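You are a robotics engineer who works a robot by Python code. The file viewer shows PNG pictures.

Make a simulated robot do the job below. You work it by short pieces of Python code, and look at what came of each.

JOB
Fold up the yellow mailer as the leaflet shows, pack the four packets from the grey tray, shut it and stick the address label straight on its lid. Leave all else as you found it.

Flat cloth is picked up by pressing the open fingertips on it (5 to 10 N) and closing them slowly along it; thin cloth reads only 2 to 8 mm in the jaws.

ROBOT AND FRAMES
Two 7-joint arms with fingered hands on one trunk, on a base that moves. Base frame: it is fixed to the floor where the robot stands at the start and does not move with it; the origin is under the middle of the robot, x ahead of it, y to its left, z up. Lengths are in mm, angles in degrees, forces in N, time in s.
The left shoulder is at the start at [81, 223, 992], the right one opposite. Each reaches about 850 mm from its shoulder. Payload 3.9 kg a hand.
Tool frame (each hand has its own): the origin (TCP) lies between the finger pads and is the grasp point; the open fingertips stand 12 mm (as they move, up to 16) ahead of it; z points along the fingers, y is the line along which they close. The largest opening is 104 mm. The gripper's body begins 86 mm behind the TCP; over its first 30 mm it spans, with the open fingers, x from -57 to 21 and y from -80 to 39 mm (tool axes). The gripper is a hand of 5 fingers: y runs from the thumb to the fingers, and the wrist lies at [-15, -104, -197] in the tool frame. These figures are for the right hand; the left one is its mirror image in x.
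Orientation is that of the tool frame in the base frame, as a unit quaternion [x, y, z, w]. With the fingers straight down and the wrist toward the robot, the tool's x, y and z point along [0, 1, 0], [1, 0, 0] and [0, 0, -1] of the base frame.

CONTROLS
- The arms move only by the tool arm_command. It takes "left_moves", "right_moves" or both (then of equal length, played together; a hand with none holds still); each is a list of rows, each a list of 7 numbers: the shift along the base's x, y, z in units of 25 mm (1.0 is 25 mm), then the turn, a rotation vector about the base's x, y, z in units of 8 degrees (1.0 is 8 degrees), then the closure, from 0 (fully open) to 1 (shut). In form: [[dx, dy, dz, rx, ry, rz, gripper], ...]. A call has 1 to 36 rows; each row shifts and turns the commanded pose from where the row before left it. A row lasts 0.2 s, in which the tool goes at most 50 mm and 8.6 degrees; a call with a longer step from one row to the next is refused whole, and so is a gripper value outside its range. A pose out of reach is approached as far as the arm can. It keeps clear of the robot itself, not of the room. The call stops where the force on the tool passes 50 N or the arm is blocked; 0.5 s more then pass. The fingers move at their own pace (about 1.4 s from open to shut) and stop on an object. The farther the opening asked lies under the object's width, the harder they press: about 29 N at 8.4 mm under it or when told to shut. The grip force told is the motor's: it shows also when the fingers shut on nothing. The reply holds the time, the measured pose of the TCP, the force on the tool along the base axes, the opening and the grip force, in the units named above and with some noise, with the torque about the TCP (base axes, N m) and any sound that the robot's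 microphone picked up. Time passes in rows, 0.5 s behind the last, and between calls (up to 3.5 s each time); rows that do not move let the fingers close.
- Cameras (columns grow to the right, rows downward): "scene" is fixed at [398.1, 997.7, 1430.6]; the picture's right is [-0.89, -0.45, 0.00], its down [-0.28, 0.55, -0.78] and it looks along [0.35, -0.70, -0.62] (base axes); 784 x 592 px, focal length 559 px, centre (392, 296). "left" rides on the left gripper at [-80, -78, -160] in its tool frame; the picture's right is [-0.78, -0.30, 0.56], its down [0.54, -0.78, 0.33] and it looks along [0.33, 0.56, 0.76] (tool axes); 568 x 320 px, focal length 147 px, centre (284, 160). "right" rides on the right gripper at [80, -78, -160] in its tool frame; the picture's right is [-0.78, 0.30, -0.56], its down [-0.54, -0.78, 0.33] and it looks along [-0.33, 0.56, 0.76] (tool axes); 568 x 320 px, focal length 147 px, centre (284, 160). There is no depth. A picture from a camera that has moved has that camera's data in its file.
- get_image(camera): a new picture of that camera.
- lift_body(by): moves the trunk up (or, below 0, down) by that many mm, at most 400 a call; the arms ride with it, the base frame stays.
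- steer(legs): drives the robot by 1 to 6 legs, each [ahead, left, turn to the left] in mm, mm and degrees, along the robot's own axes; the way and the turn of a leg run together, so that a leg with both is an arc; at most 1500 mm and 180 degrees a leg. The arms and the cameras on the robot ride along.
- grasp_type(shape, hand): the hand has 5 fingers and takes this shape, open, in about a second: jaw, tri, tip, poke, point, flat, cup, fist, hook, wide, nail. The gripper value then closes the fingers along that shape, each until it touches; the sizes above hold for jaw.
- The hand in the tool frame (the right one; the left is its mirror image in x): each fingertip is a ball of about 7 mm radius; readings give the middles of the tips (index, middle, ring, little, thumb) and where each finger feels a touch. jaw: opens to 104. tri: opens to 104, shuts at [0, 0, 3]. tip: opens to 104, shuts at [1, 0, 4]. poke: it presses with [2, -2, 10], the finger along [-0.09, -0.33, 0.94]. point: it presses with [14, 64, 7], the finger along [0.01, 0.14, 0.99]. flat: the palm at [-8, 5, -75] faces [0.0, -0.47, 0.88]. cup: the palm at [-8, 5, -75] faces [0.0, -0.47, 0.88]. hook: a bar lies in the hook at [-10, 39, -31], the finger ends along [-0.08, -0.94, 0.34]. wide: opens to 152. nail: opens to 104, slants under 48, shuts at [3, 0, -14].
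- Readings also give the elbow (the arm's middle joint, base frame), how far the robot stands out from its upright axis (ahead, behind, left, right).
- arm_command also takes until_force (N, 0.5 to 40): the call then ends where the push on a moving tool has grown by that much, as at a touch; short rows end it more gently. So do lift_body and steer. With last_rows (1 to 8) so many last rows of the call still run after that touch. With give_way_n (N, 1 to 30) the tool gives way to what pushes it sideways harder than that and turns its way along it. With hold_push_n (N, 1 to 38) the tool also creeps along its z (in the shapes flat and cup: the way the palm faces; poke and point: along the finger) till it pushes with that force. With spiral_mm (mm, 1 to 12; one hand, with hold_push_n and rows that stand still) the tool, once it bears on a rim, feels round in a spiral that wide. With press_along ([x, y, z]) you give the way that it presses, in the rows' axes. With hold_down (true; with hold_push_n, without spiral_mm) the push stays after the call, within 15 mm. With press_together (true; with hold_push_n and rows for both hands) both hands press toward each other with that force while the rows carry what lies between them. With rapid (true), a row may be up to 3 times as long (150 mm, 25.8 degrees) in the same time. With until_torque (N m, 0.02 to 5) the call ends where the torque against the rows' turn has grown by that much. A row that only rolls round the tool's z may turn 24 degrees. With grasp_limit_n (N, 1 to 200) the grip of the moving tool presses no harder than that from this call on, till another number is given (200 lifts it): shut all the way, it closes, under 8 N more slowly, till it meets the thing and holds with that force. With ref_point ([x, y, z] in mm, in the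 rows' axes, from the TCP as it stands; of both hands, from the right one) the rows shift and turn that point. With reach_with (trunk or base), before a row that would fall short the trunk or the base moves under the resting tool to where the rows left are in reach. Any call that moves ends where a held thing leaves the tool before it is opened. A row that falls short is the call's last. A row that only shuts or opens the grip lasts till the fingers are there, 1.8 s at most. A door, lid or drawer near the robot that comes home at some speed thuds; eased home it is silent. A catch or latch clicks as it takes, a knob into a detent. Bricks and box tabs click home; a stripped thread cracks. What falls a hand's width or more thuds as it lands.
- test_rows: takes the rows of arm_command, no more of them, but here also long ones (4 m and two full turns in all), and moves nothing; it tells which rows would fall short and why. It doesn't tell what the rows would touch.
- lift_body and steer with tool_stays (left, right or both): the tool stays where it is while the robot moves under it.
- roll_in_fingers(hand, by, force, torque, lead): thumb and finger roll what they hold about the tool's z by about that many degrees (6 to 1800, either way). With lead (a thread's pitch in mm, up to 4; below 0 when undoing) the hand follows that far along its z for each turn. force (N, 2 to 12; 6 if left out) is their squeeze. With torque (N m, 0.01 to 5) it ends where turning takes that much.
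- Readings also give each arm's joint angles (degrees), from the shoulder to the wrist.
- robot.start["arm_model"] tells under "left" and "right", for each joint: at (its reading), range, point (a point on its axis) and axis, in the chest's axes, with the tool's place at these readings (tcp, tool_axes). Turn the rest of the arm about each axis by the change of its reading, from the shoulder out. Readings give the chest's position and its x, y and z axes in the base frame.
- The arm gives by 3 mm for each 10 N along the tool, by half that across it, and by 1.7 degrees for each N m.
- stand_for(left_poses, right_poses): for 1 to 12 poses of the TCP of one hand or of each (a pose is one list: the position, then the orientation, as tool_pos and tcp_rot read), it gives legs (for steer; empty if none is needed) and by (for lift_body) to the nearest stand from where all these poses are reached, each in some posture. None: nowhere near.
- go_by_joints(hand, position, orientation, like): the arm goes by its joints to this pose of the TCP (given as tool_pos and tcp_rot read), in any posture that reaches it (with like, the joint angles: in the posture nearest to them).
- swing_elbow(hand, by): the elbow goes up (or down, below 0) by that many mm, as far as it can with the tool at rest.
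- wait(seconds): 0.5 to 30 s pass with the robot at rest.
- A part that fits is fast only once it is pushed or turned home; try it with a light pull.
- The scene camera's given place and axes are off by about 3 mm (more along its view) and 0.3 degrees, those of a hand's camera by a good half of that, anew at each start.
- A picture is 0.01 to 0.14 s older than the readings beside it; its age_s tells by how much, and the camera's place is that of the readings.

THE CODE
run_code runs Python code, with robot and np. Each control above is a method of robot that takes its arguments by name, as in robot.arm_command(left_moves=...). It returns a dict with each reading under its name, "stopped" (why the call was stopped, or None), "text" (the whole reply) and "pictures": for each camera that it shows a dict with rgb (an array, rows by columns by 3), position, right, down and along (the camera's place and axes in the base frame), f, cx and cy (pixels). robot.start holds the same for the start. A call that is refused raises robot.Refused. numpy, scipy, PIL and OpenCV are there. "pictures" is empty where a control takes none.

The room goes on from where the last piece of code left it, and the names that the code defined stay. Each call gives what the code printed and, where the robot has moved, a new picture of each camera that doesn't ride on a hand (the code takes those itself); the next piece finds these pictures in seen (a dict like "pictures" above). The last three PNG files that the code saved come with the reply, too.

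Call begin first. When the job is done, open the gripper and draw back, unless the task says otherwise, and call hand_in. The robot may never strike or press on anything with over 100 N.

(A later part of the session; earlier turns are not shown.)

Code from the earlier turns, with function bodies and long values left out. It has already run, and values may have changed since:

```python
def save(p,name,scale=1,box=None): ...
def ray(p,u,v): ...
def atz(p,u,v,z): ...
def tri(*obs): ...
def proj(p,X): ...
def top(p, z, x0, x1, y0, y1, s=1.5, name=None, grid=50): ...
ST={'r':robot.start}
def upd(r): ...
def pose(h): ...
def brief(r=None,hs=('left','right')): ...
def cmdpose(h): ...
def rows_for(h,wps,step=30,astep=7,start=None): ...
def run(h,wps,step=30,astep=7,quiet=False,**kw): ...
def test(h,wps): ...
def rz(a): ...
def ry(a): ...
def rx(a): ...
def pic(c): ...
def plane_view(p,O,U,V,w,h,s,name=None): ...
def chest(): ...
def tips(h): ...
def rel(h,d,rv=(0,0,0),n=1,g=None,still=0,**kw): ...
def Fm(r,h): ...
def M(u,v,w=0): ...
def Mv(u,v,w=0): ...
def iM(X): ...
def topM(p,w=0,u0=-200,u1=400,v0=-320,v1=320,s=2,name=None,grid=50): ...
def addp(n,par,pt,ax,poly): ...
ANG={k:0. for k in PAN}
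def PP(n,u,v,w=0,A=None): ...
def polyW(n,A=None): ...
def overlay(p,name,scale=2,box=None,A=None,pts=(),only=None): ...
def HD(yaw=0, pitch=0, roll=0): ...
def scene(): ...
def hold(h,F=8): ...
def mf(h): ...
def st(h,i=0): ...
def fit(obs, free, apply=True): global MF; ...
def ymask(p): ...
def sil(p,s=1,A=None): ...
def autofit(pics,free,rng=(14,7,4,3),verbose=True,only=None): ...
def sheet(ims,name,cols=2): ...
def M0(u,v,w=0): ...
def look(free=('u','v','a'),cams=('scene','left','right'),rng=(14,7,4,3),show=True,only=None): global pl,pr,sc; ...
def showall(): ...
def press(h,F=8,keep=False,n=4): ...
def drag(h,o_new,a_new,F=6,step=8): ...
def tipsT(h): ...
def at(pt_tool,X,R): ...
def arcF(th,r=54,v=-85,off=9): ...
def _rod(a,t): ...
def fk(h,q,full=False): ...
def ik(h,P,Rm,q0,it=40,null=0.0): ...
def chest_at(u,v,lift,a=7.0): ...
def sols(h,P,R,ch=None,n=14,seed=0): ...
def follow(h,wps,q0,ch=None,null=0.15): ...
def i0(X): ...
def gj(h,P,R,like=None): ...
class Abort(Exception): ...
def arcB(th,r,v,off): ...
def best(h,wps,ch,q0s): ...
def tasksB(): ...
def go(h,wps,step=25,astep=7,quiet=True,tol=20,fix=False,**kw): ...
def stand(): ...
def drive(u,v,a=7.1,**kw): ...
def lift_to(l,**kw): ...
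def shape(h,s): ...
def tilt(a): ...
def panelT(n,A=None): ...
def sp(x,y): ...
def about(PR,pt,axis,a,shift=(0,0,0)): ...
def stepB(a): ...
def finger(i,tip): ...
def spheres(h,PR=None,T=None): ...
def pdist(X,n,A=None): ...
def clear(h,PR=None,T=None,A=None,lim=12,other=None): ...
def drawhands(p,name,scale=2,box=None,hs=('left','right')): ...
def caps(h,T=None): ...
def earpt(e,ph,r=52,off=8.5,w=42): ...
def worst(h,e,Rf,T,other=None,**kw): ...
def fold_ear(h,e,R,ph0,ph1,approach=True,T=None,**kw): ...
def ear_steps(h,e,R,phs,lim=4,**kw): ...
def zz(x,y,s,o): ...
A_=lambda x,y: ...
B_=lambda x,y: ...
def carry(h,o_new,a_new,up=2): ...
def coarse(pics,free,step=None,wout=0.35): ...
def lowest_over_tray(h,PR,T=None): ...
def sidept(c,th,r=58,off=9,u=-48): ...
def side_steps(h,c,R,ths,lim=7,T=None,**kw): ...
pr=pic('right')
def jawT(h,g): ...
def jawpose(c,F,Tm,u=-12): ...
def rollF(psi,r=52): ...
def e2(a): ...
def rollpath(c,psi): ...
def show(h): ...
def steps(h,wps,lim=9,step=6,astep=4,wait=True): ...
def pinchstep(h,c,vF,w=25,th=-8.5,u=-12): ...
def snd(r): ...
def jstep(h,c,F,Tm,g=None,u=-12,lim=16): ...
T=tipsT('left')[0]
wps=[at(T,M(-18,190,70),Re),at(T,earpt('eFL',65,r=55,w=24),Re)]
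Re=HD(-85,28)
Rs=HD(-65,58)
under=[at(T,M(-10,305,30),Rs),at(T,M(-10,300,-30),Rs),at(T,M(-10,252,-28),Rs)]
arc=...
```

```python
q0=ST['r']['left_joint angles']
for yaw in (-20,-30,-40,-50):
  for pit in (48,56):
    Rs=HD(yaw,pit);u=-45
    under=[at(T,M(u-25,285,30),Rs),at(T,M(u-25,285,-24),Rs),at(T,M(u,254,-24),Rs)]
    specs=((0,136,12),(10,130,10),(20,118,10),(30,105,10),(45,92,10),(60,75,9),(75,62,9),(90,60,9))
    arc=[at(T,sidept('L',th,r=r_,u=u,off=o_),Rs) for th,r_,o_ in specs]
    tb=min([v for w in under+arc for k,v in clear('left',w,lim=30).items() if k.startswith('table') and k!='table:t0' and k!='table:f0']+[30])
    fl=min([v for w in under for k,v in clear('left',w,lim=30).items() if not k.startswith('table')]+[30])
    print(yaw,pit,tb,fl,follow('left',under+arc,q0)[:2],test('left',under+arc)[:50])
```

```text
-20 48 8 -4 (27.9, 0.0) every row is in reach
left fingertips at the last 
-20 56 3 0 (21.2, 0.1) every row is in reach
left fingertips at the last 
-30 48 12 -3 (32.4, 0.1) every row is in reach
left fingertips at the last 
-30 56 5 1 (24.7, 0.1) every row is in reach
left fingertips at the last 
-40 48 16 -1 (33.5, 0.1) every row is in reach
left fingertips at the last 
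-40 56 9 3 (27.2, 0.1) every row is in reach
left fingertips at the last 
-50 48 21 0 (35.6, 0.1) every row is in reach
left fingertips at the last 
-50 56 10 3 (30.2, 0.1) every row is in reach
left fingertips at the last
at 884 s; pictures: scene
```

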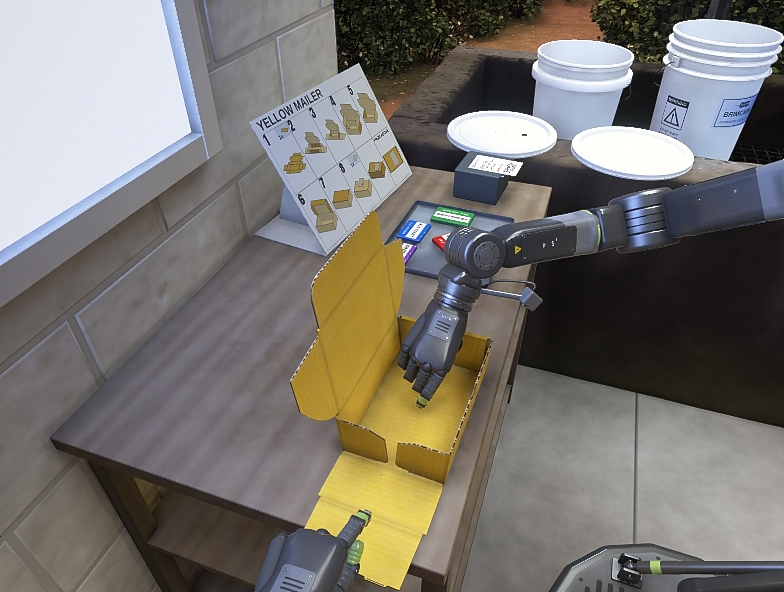

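```python
Rs=HD(-48,55);u=-45
under=[at(T,M(u-25,290,50),Rs),at(T,M(u-25,288,-24),Rs),at(T,M(u,254,-24),Rs)]
specs=((0,136,12),(10,130,10),(20,118,10),(30,105,10),(45,92,10),(60,75,9),(75,62,9),(90,60,9))
arc=[at(T,sidept('L',th,r=r_,u=u,off=o_),Rs) for th,r_,o_ in specs]
go('left',under[:1],step=20,fix=True);show('left')
steps('left',under[1:]+arc[:4],lim=6,step=7)
ANG['SL']=28
look(('SL','PL'),cams=('scene','left','right'),only=['SL','IL'],rng=(20,10,5))
```

```text
idx [-71. 290.  51.] ring [-102.  384.   30.] th [-100.  317.   42.] F [ 0.3 -0.4 -0.1] touch [] [] 
idx [-69. 289. -24.] ring [-101.  383.  -45.] th [-98. 316. -32.] F [-0.3 -0.2  0.2] touch [] [] 
idx [-45. 254. -24.] ring [-78. 348. -45.] th [-74. 281. -33.] F [-0.   0.2 -0.2] touch [] [] 
idx [-47. 255. -13.] ring [-78. 349. -34.] th [-76. 282. -21.] F [ 0.1  0.2 -0.2] touch [] [] 
idx [-45. 245.  14.] ring [-77. 341.  -9.] th [-74. 274.   4.] F [ 0.1  0.2 -0.6] touch [0] [] 
idx [-43. 234.  32.] ring [-77. 328.   9.] th [-73. 261.  22.] F [ 0.   0.2 -0.7] touch [0] [] 
idx [-46. 211.  44.] ring [-78. 306.  23.] th [-75. 238.  35.] F [ 0.4  1.4 -0.7] touch [0] [] 
fit o [-68.7  39.8   0. ] a 5.0 {'SL': 37.2, 'PL': -7.2} n 101 med 1.90
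at 899 s; pictures: scene, a.png, b.png, c.png
```

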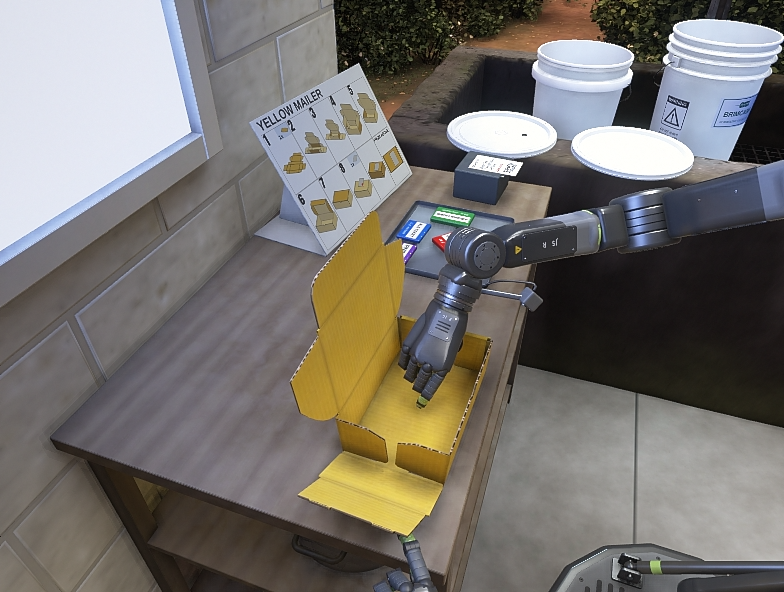

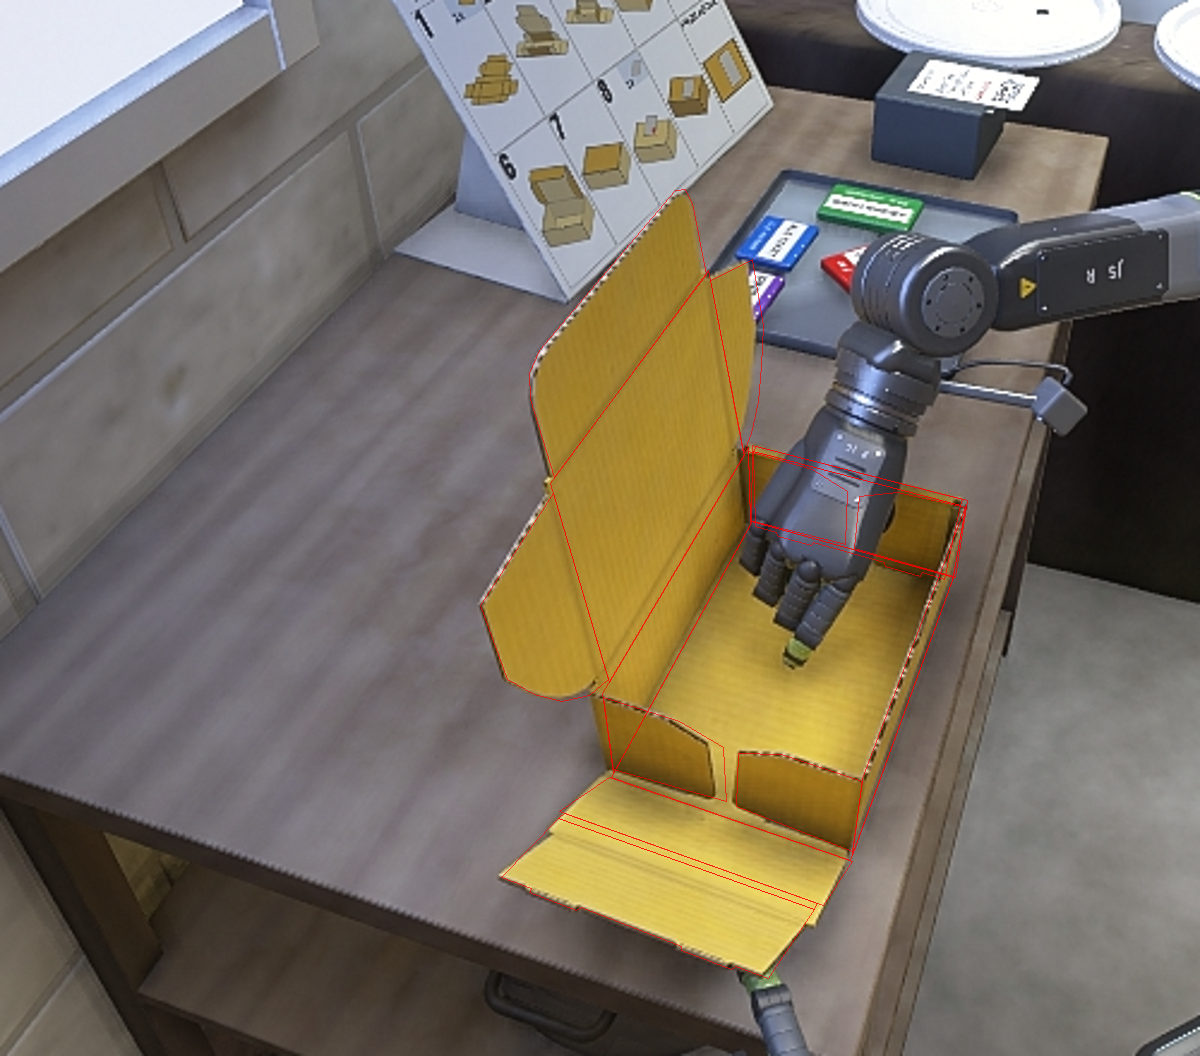

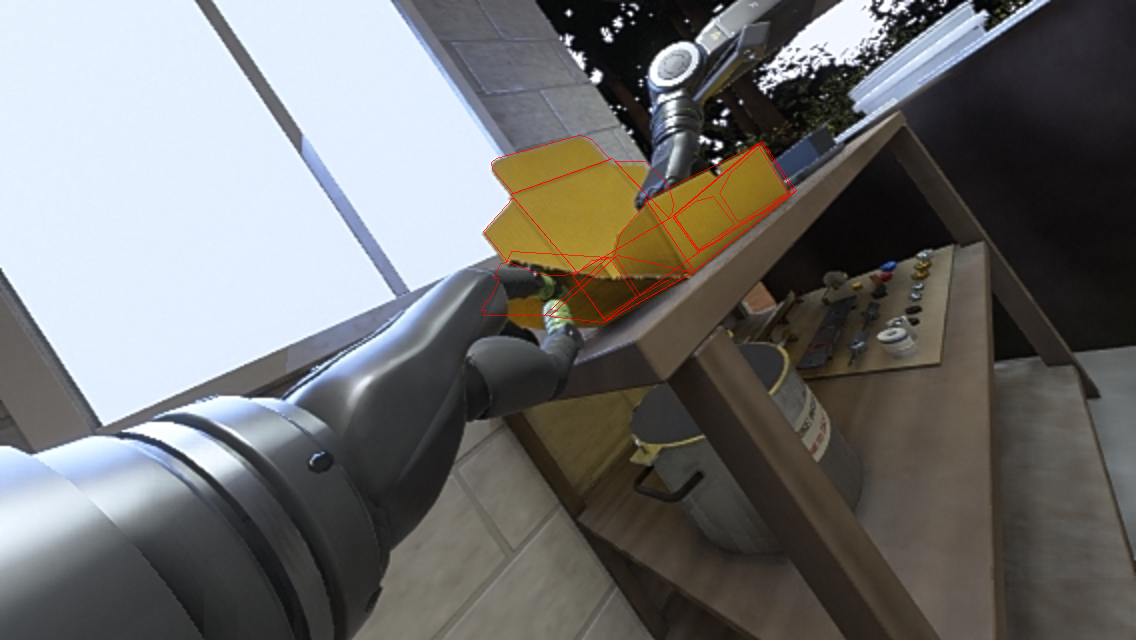

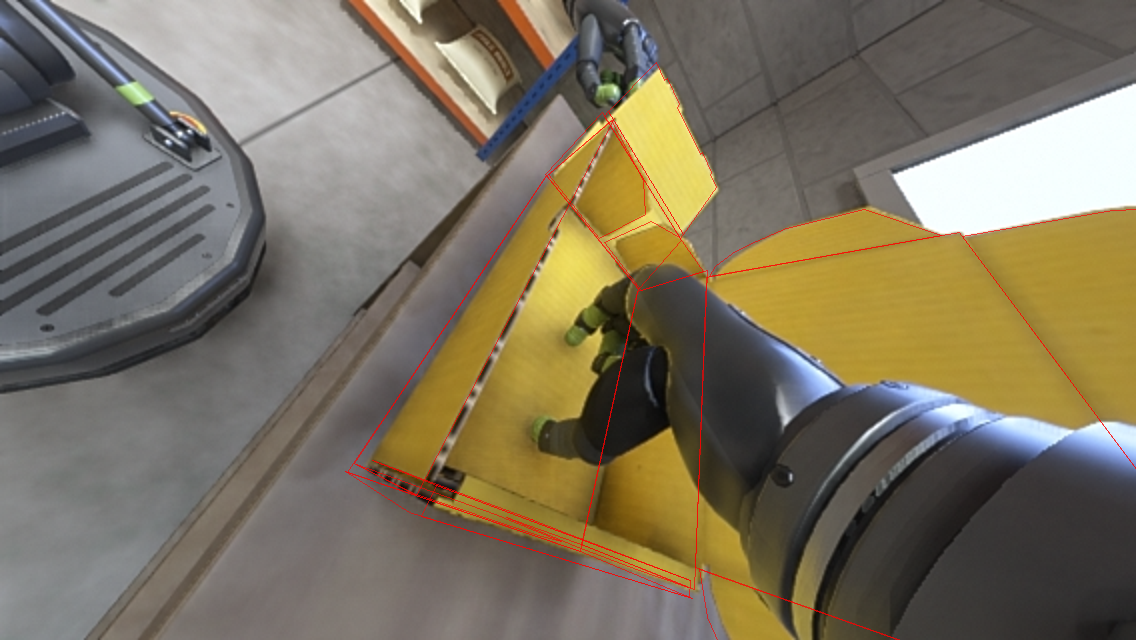

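```python
steps('left',arc[4:],lim=7,step=6)
go('left',[at(T,sidept('L',70,r=65,u=u,off=12),Rs),at(T,M(-70,230,60),Rs),at(T,M(-110,300,110),HD(-55,40))],step=10)
ANG['SL']=62;ANG['PL']=2;ANG['IL']=2
look(('SL',),cams=('scene','left','right'),only=['SL','IL'],rng=(20,10,5))
```

```text
idx [-46. 189.  60.] ring [-78. 285.  38.] th [-76. 218.  50.] F [-0.   1.1 -0.3] touch [0] [] 
idx [-45. 163.  66.] ring [-78. 259.  41.] th [-75. 192.  54.] F [-0.7  1.9  1. ] touch [0] [] 
idx [-45. 140.  65.] ring [-78. 236.  36.] th [-76. 169.  49.] F [-0.5  3.3  6.7] touch [0] [] 
Traceback (most recent call last):
  File "code109", line 1, in <module>
    steps('left',arc[4:],lim=7,step=6)
    ~~~~~^^^^^^^^^^^^^^^^^^^^^^^^^^^^^
  File "code83", line 9, in steps
    if np.linalg.norm(mf(h))>lim: raise Abort('force')
                                  ^^^^^^^^^^^^^^^^^^^^
Abort: force
at 905 s; pictures: scene
```

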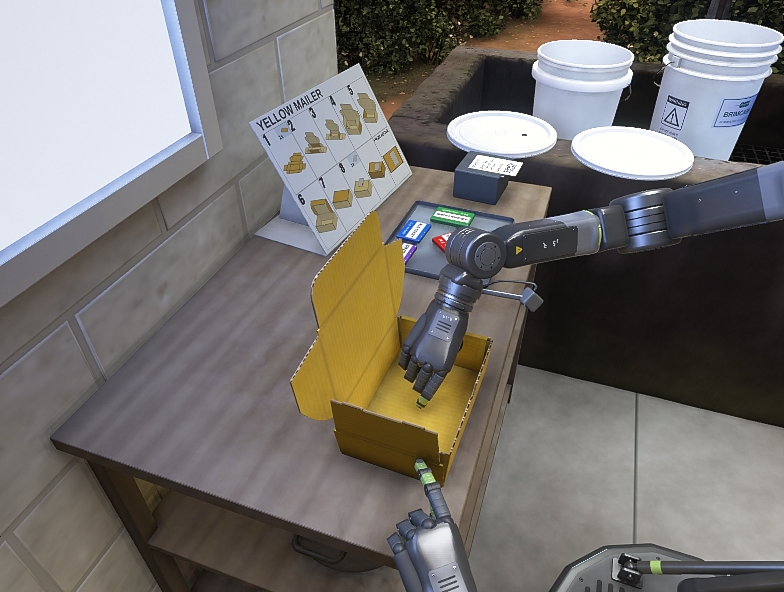

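```python
Rs2=HD(-55,38)
steps('left',[at(T,sidept('L',75,r=64,u=u,off=9),Rs2),at(T,sidept('L',90,r=60,u=u,off=8),Rs2)],lim=7,step=6)
go('left',[at(T,sidept('L',70,r=65,u=u,off=12),Rs2),at(T,M(-70,230,70),Rs2),at(T,M(-110,300,130),HD(-65,30))],step=10)
ANG['SL']=62;ANG['PL']=2;ANG['IL']=2
look(('SL',),cams=('scene','left','right'),only=['SL','IL'],rng=(20,10,5))
```

```text
idx [-44. 146.  67.] ring [-66. 246.  71.] th [-71. 178.  69.] F [-3.6  5.2 14.8] touch [0] [] 
Traceback (most recent call last):
  File "code110", line 2, in <module>
    steps('left',[at(T,sidept('L',75,r=64,u=u,off=9),Rs2),at(T,sidept('L',90,r=60,u=u,off=8),Rs2)],lim=7,step=6)
    ~~~~~^^^^^^^^^^^^^^^^^^^^^^^^^^^^^^^^^^^^^^^^^^^^^^^^^^^^^^^^^^^^^^^^^^^^^^^^^^^^^^^^^^^^^^^^^^^^^^^^^^^^^^^
  File "code83", line 9, in steps
    if np.linalg.norm(mf(h))>lim: raise Abort('force')
                                  ^^^^^^^^^^^^^^^^^^^^
Abort: force
at 907 s; pictures: scene
```

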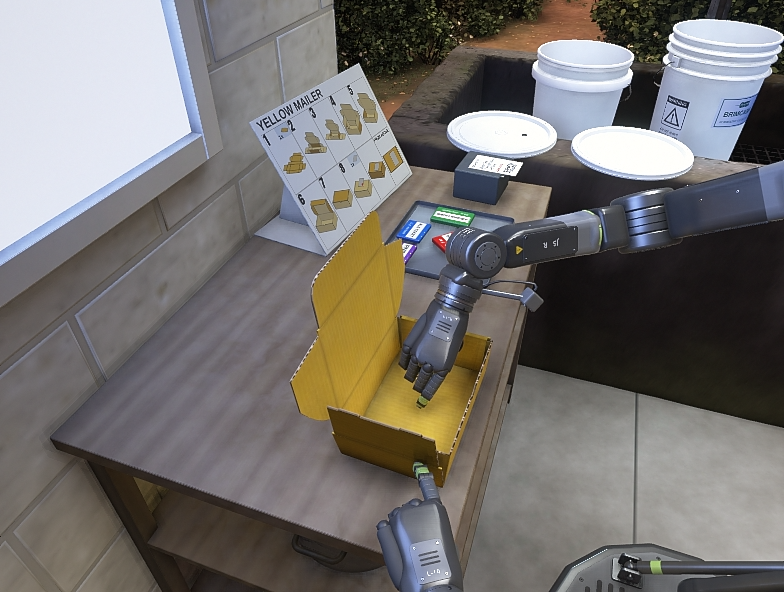

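```python
print(ST['r']['left_touch'],ST['r']['left_torque'])
go('left',[at(T,M(-45,150,74),Rs2),at(T,M(-48,175,74),Rs2)],step=5);upd(robot.wait(seconds=0.5));show('left')
go('left',[at(T,M(-70,230,70),Rs2),at(T,M(-110,300,130),HD(-65,30))],step=10)
ANG['SL']=55;ANG['PL']=2;ANG['IL']=2
look(('SL',),cams=('scene','left','right'),only=['SL','IL'],rng=(20,10,5))
```

```text
[[-17.9, 67.0, 4.3], None, None, None, None] [-1.01, -0.5, -0.12]
idx [-47. 170.  64.] ring [-69. 270.  74.] th [-73. 202.  69.] F [ 0.3  0.  -0. ] touch [] [] 
fit o [-68.7  39.8   0. ] a 5.0 {'SL': 51.6} n 95 med 1.88
at 913 s; pictures: scene, a.png, b.png, c.png
```

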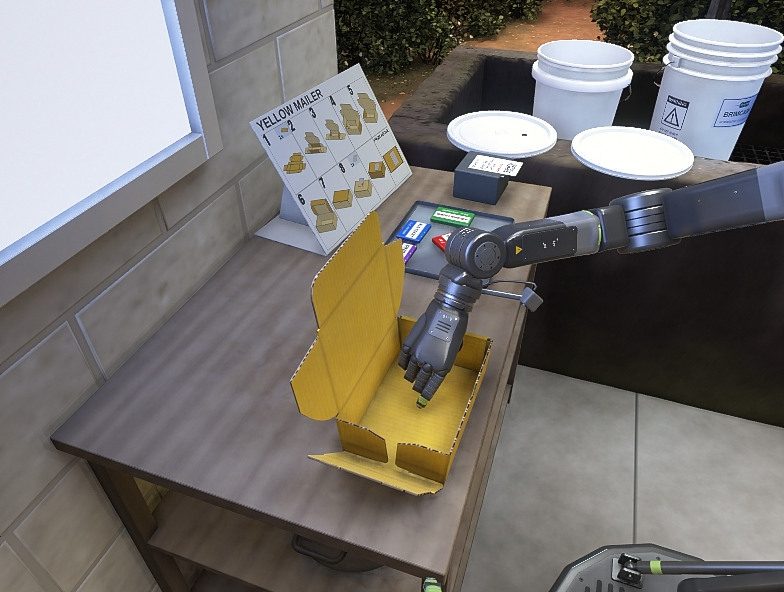

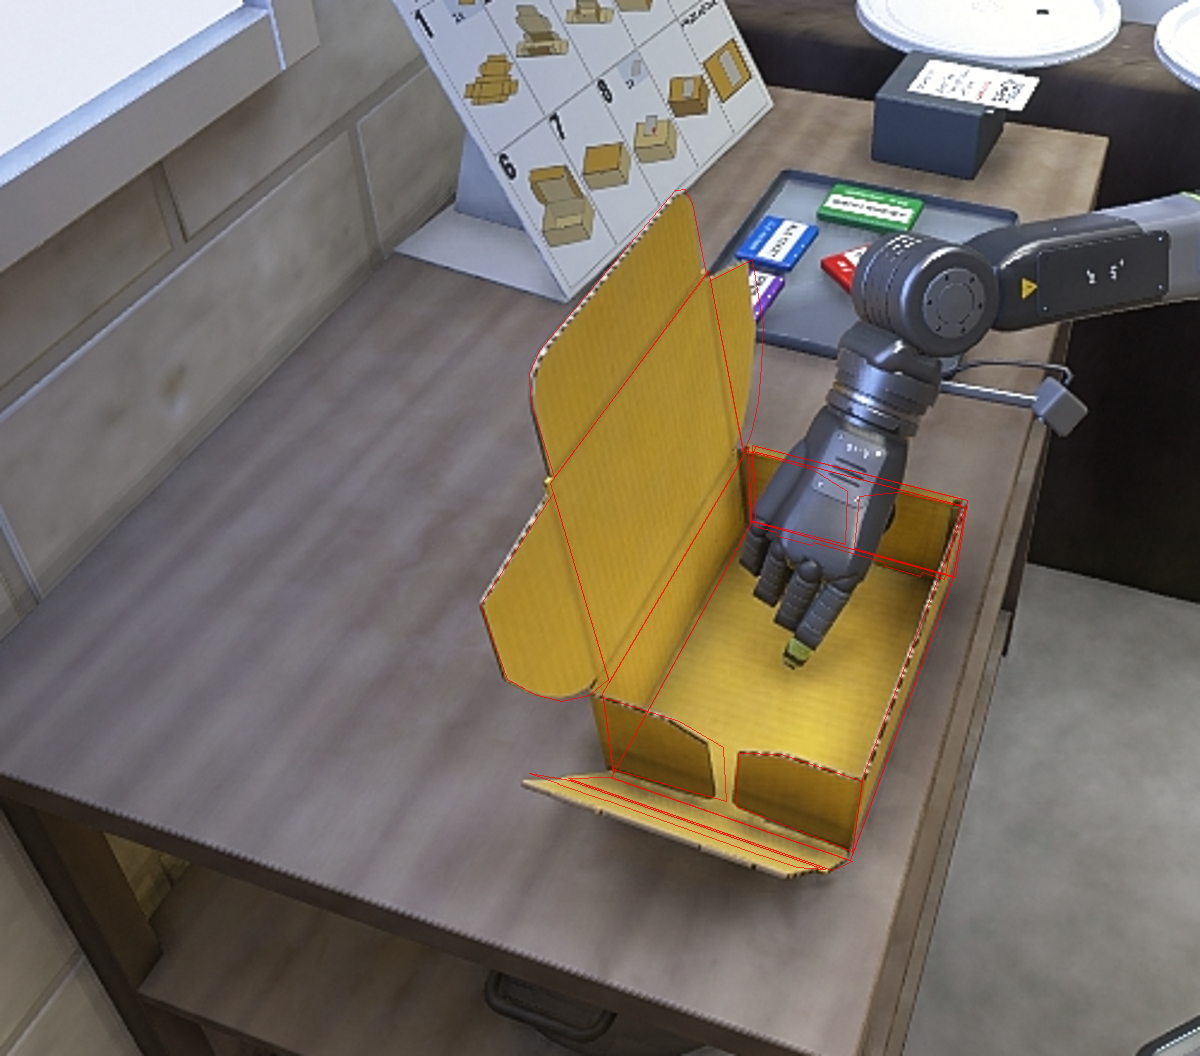

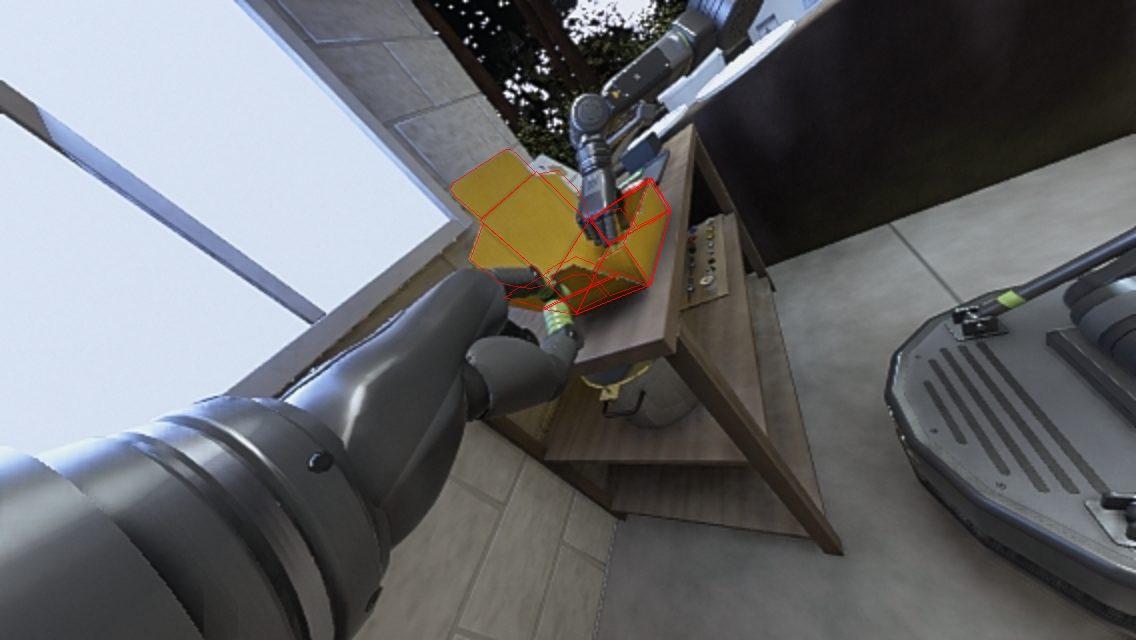

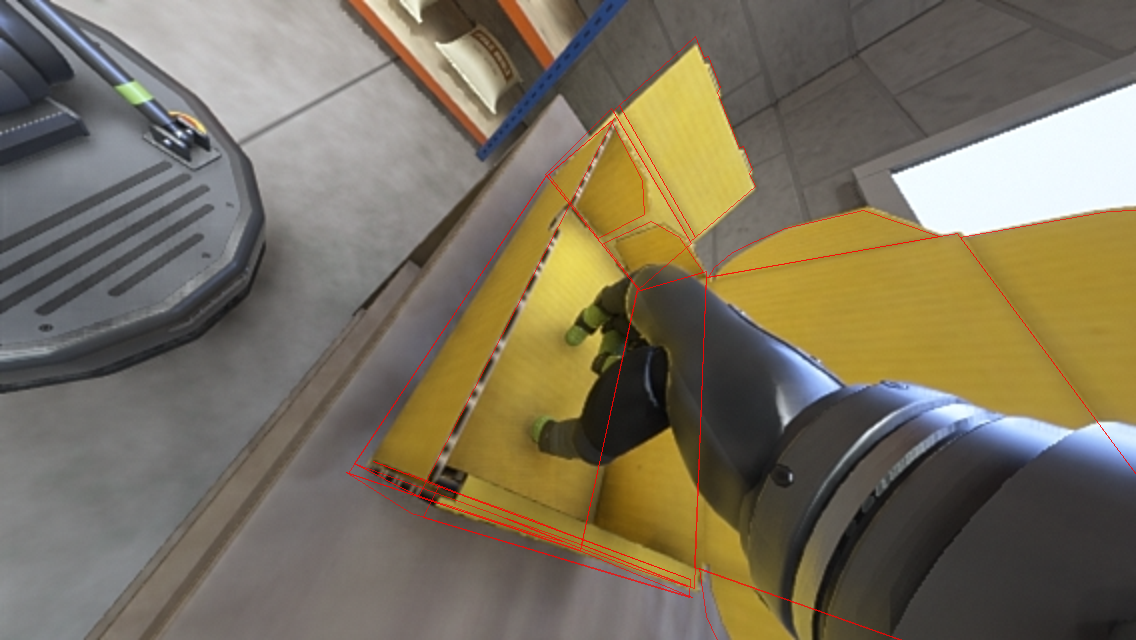

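```python
shape('left','jaw');rel('left',(0,0,0),g=0.45,still=3)
def flapF(th,r=122):
    t=np.radians(th);return np.array([-(r*np.cos(t)+9*np.sin(t)),r*np.sin(t)-9*np.cos(t)])
def jp(F,pit): return jawpose('L',F,np.array(F)-72*e2(pit))
wl=[jp((-125,88),35),jp(flapF(50),35),jp(flapF(65),32),jp(flapF(80),28)]
WL=wl+[rollpath('L',p) for p in (0,15,30,45,60,75,90,105,120,135,150,175)]
for w,th in zip(wl,(50,50,65,80)): print(clear('left',w[:2],jawT('left',w[2]),A={'SL':th}))
print(ST['r']['left_joint angles'],follow('left',WL,ST['r']['left_joint angles'])[:2],test('left',WL)[:200])
```

```text
{}
{'IL:f1': -9, 'IL:f2': -9, 'IL:t2': -8, 'IL:t1': -8, 'IL:f0': -7, 'IL:t0': -5, 'IL:t3': 1, 'IL:f3': 3}
{'IL:f1': -6, 'IL:f2': -5, 'IL:t1': -5, 'IL:t2': -4, 'IL:f0': -2, 'IL:t0': -1, 'IL:t3': 4, 'IL:f3': 9}
{'IL:f1': -3, 'IL:t1': -2, 'IL:f2': 0, 'IL:t2': 1, 'IL:f0': 2, 'IL:t0': 3, 'IL:t3': 7}
[5.0, 61.7, -4.6, 90.3, 127.1, -66.0, -81.5] (17.1, 0.0) every row is in reach
left fingertips at the last pose, as now bent (base frame): [[587.0, 554.0, 778.0], [604.0, 556.0, 778.0], [620.0, 557.0, 781.0], [635.0, 558.0, 792.0], [587.0, 626.0, 790.0]]
at 916 s; pictures: scene
```

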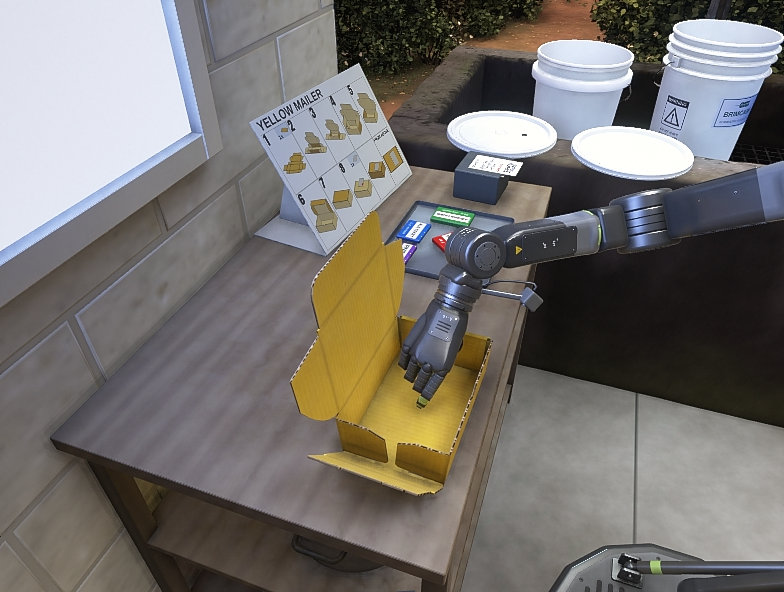

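```python
go('left',[wl[0]],step=20,fix=True);print(ST['r']['left_joint angles'])
steps('left',wl[1:]+[rollpath('L',p) for p in (0,15,30,45,60,75,90)],lim=7)
print(ST['r']['left_joint angles'])
ANG['SL']=92;ANG['PL']=45;ANG['IL']=45
look(None)
```

```text
[51.2, 32.6, -28.8, 40.9, 113.5, -97.6, -99.2]
idx [-17. 201.  87.] ring [ 15. 202.  90.] th [-11. 260.  48.] F [-0.2  0.3 -0.1] touch [] [] 
idx [-19. 179. 107.] ring [ 14. 180. 109.] th [-13. 239.  70.] F [ 0.1  0.5 -0. ] touch [] [] 
idx [-18. 148. 117.] ring [ 15. 149. 120.] th [-12. 212.  86.] F [0.2 0.6 0. ] touch [1] [] 
idx [-17. 123. 122.] ring [ 16. 123. 125.] th [-11. 187.  93.] F [-0.1  0.7  0.4] touch [1] [] 
idx [-18. 109. 125.] ring [ 14. 109. 128.] th [-12. 173.  96.] F [-0.1  1.   0. ] touch [1] [] 
idx [-19.  96. 121.] ring [ 13.  97. 124.] th [-13. 160.  91.] F [0.2 2.1 1.1] touch [0, 1] [] 
idx [-18.  84. 115.] ring [ 14.  84. 118.] th [-13. 148.  84.] F [-0.1  2.2  1.3] touch [0] [] 
idx [-17.  72. 108.] ring [ 15.  74. 109.] th [-11. 137.  75.] F [-0.3  1.4  2.1] touch [1] [] 
idx [-18.  64.  92.] ring [14. 65. 95.] th [-13. 128.  60.] F [0.3 1.  1.4] touch [1] [] 
idx [-17.  61.  80.] ring [15. 61. 83.] th [-12. 128.  56.] F [ 0.1 -0.7  1.9] touch [1] [] 
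[48.9, 25.6, -40.7, 70.4, 99.2, -75.1, -72.4]
at 937 s; pictures: scene, a.png, b.png, c.png
```

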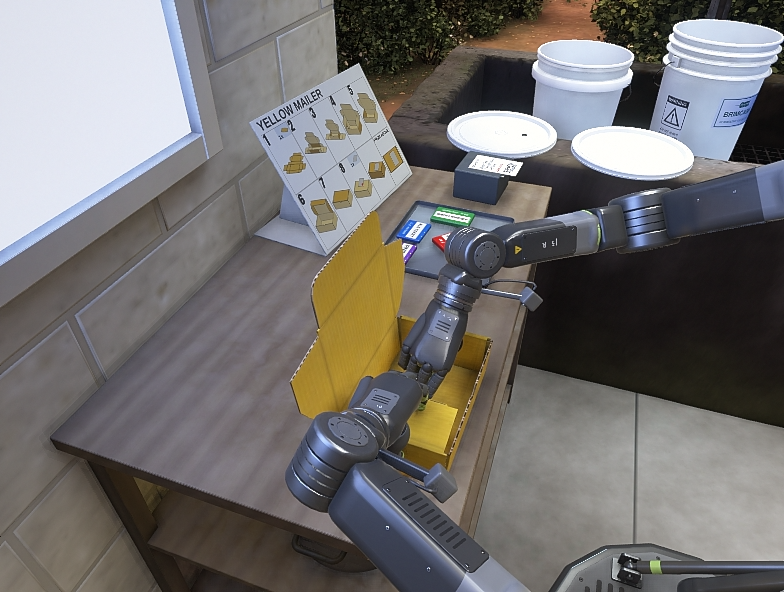

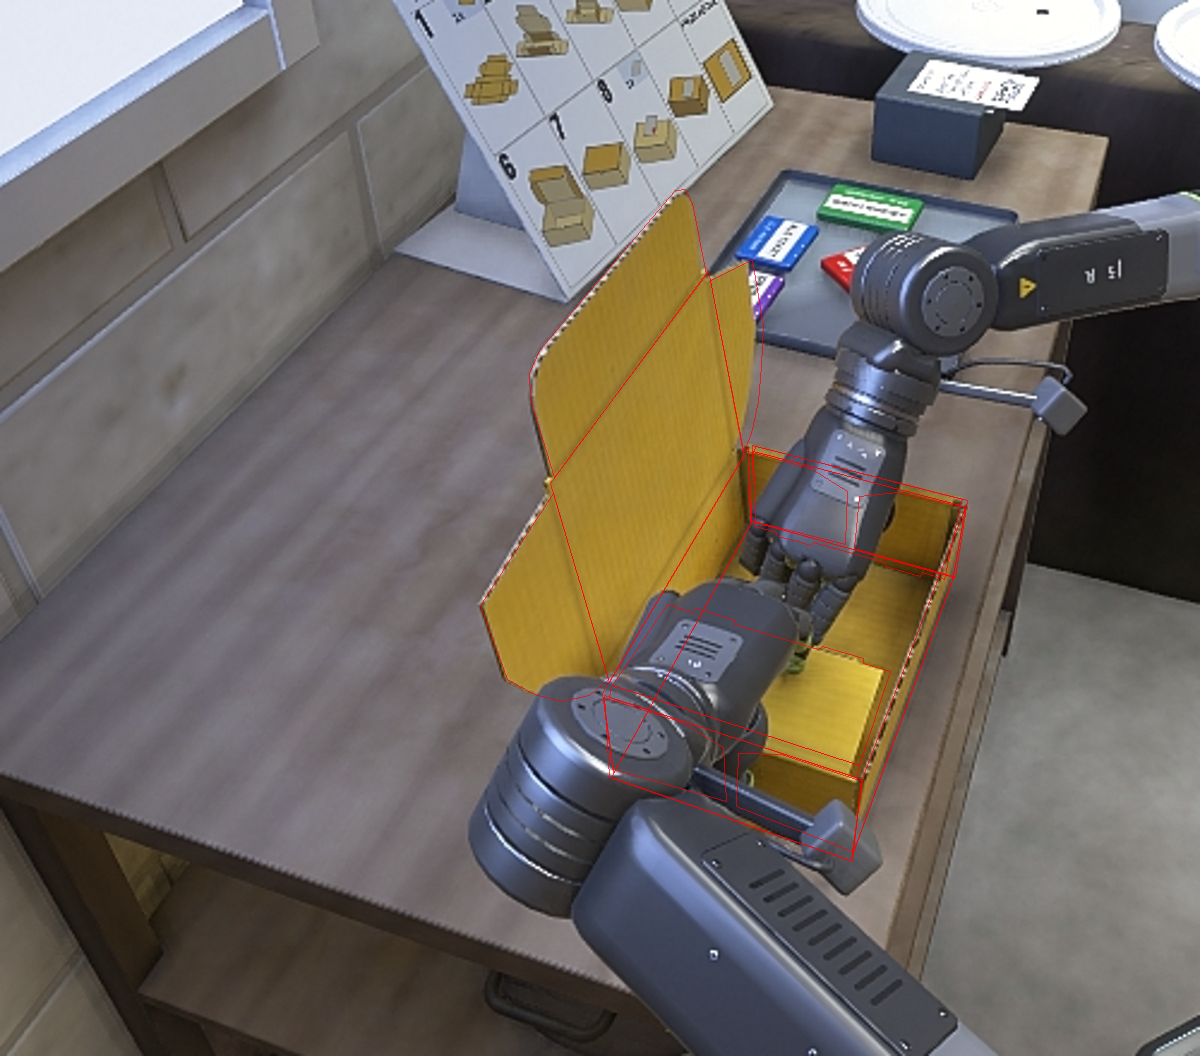

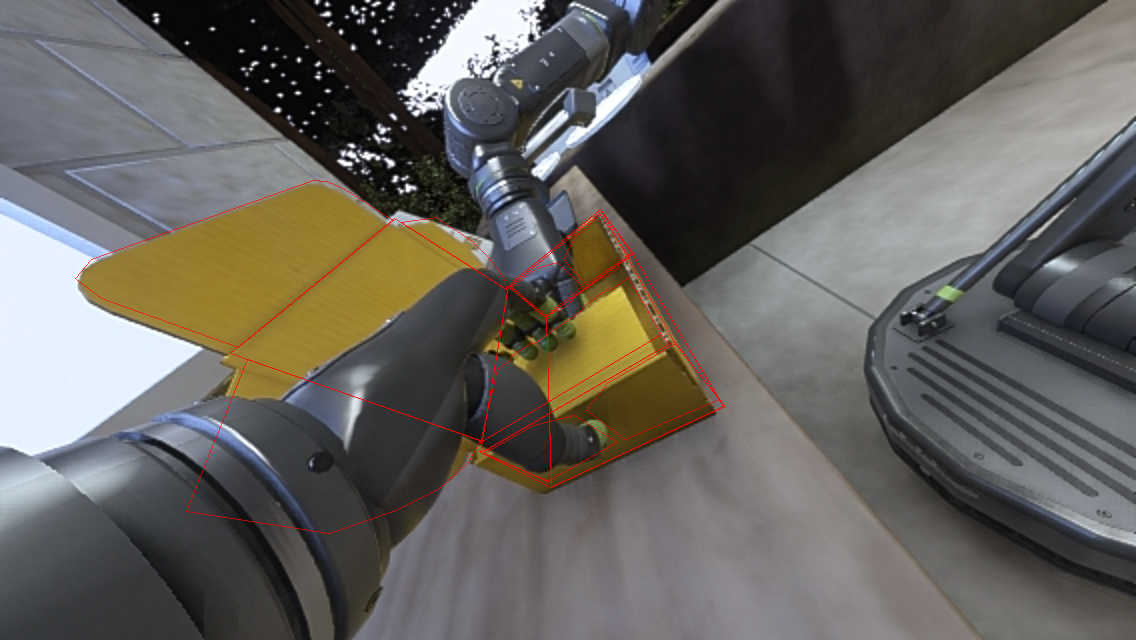

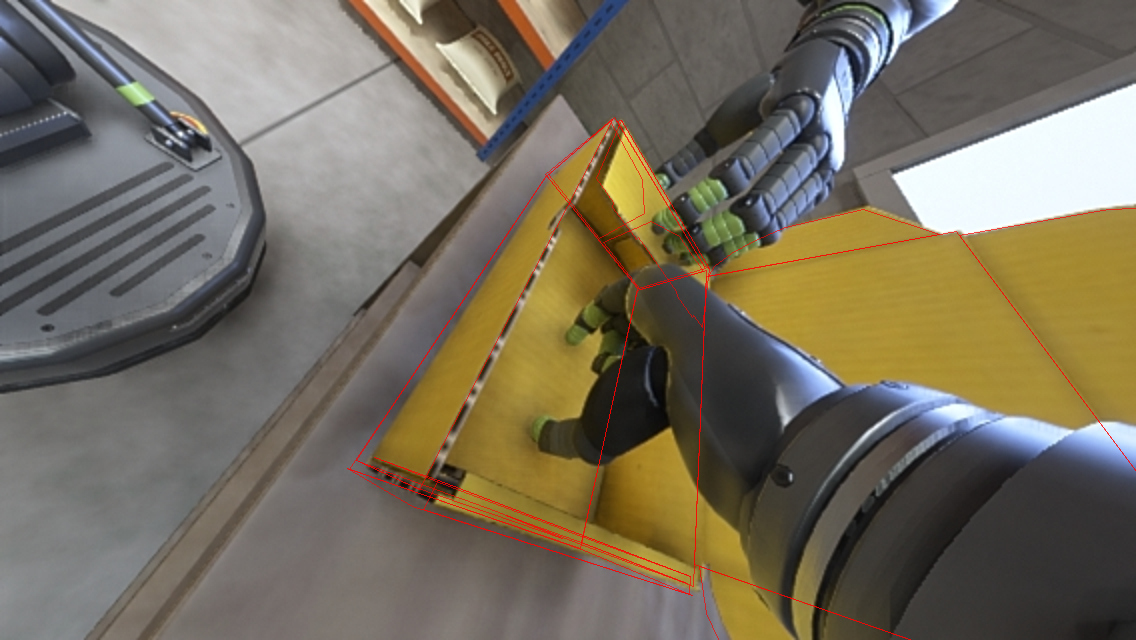

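```python
steps('left',[rollpath('L',p) for p in (105,120,135)],lim=10)
jstep('left','L',(38,33),(-10,33))
jstep('left','L',(31,31),(-8,31))
jstep('left','L',(26,32),(-7,31),g=0.85)
```

```text
idx [-17.  62.  67.] ring [15. 60. 70.] th [-11. 130.  53.] F [ 0.  -1.1  1.3] touch [1] [] 
idx [-20.  63.  53.] ring [13. 63. 57.] th [-14. 131.  49.] F [-0.2 -0.5  1.6] touch [1] [] 
idx [-16.  73.  41.] ring [17. 76. 44.] th [ -9. 127.  41.] F [-1.6 -0.7  1.9] touch [0, 1, 4] [] 
stop None []
[] grip 32.1 1.3
idx [-18.  82.  34.] ring [14. 80. 37.] th [-13. 125.  34.] F [0.6 1.4 3.2] touch [0, 4] [] 
stop None []
[] grip 26.1 4.4
idx [-16.  88.  31.] ring [16. 86. 35.] th [-11. 123.  32.] F [-0.9  4.3  3.2] touch [0, 4] [] 
stop None []
[] grip 21.0 17.1
idx [-19.  93.  30.] ring [15. 93. 35.] th [-12. 124.  31.] F [3.7 1.6 1.7] touch [0, 1, 2, 4] []
at 946 s; pictures: scene
```

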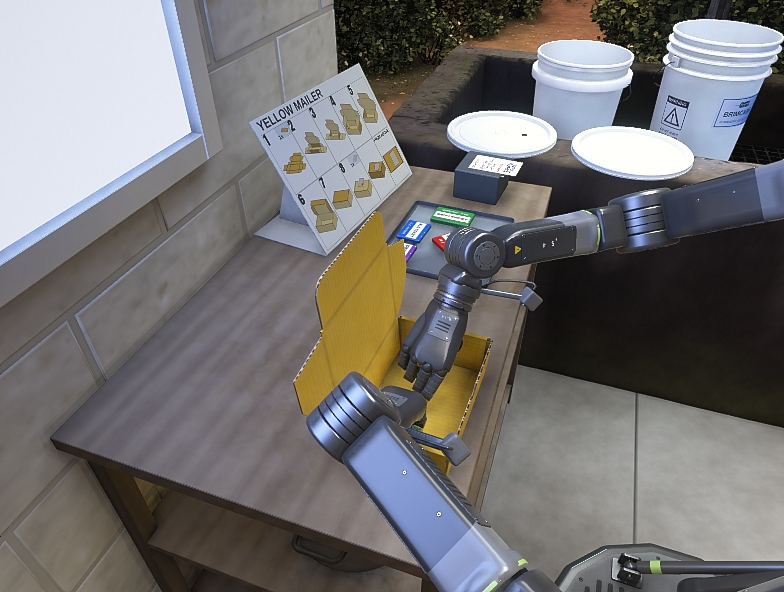

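```python
jstep('left','L',(22,34),(-7.5,31.5),g=0.9)
jstep('left','L',(17,31),(-7.5,30),g=0.95)
```

```text
stop None []
[] grip 14.8 16.9
idx [-20. 101.  32.] ring [ 13. 100.  35.] th [-14. 123.  31.] F [ 1.7  5.4 -0.2] touch [0, 1, 2, 4] [] 
stop None []
[] grip 9.7 15.0
idx [-19. 104.  31.] ring [ 15. 103.  35.] th [-13. 123.  32.] F [-0.6  4.2  0. ] touch [0, 1, 2, 3, 4] []
at 949 s; pictures: scene
```

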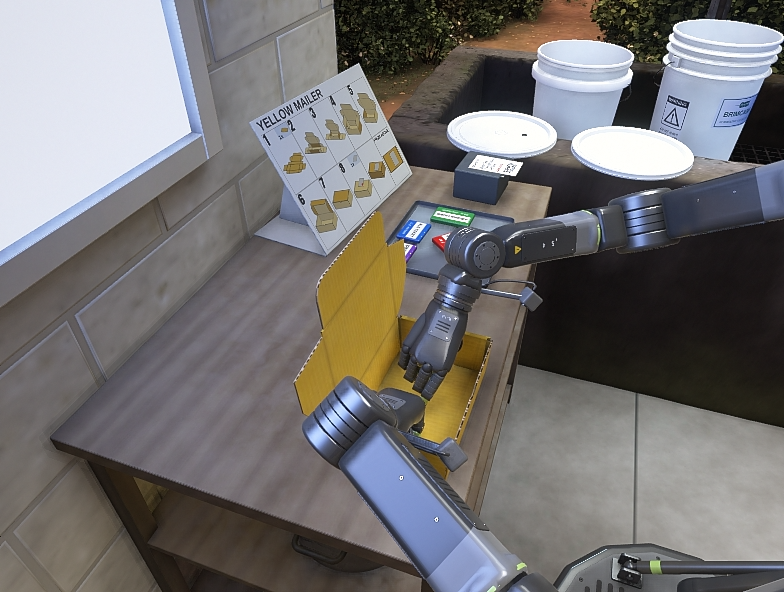

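```python
jstep('left','L',(13,28),(-8,28),g=0.97)
jstep('left','L',(10.5,26),(-10.5,26),g=0.97)
```

```text
stop None []
[] grip 7.4 16.6
idx [-18. 105.  31.] ring [ 15. 103.  35.] th [-13. 124.  33.] F [-2.3  1.4  1.2] touch [0, 1, 2, 3, 4] [] 
stop None []
['heard: click, click'] grip 7.4 13.5
idx [-19. 105.  28.] ring [ 15. 104.  34.] th [-14. 123.  31.] F [-2.8 -2.1  8.3] touch [0, 1, 2, 3, 4] [('heard', 'click, click')] SOUND
at 953 s; pictures: scene
```

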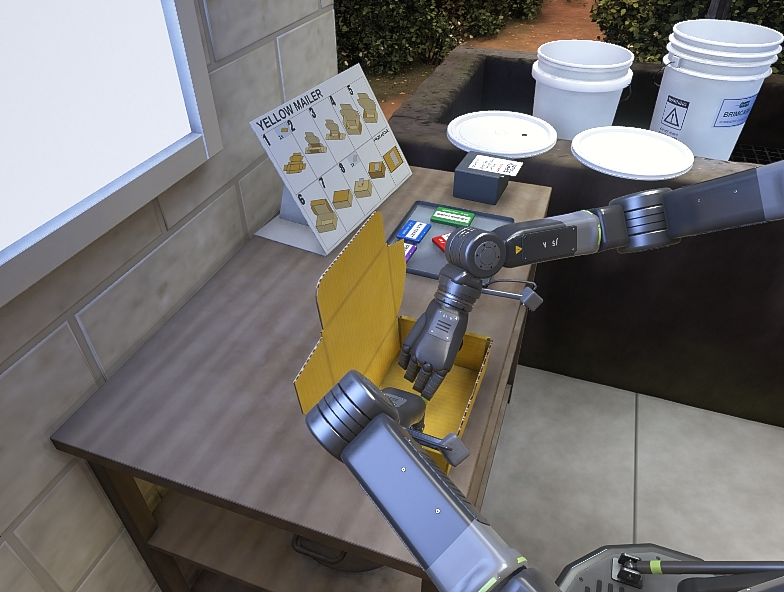

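```python
r=rel('left',(0,0,0),g=0.68,still=4);print(snd(r));show('left')
P,R=pose('left')
go('left',[(P+[0,0,90],R),(M(-110,230,170),HD(-70,15))],step=12)
P,R=pose('right')
go('right',[(P+[0,0,25],R)],step=8,tol=25);print(snd(ST['r']))
go('right',[(M(-10,-30,110),R),(M(-30,-60,150),HD(70,0,-12))],step=15)
for k,v in dict(SL=90,PL=90,IL=90,eFL=90,eBL=90,F=89.5,B=89,lid=-7).items(): ANG[k]=v
look(('u','v','a','lid','DL','DR'),cams=('scene','left','right'))
save(pr,'c2.png',3.5,(100,100,400,320))
```

```text
['heard: click, click, click, click']
idx [-20.  92.  31.] ring [13. 90. 35.] th [-13. 138.  31.] F [-0.  -0.1  0.4] touch [] [('heard', 'click, click, click, click')] SOUND
Traceback (most recent call last):
  File "code117", line 5, in <module>
    go('right',[(P+[0,0,25],R)],step=8,tol=25);print(snd(ST['r']))
    ~~^^^^^^^^^^^^^^^^^^^^^^^^^^^^^^^^^^^^^^^^
  File "code42", line 6, in go
    if r['stopped'] and 'until_force' not in kw: raise Abort(r['stopped'])
                                                 ^^^^^^^^^^^^^^^^^^^^^^^^^
Abort: stopped in row 3 (right hand): the held thing left the tool; the commanded pose is now the measured one
at 962 s; pictures: scene
```

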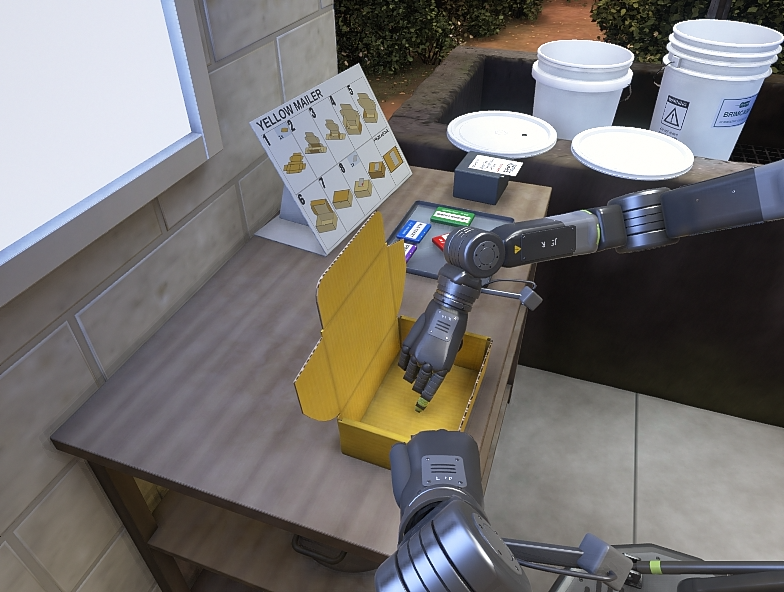

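```python
P,R=pose('right')
go('right',[(P+[0,0,25],R),(M(-10,-30,110),R),(M(-30,-60,150),HD(70,0,-12))],step=12)
for k,v in dict(SL=90,PL=90,IL=90,eFL=90,eBL=90,F=89.5,B=89,lid=-7).items(): ANG[k]=v
look(('u','v','a','lid','DL','DR'),cams=('scene','left','right'))
save(pr,'c2.png',3.5,(100,100,400,320))
```

```text
fit o [-67.2  42.8   0. ] a 4.2 {'lid': -6.5, 'DL': -9.1, 'DR': -8.8} n 676 med 0.80
at 966 s; pictures: scene, b.png, c.png, c2.png
```

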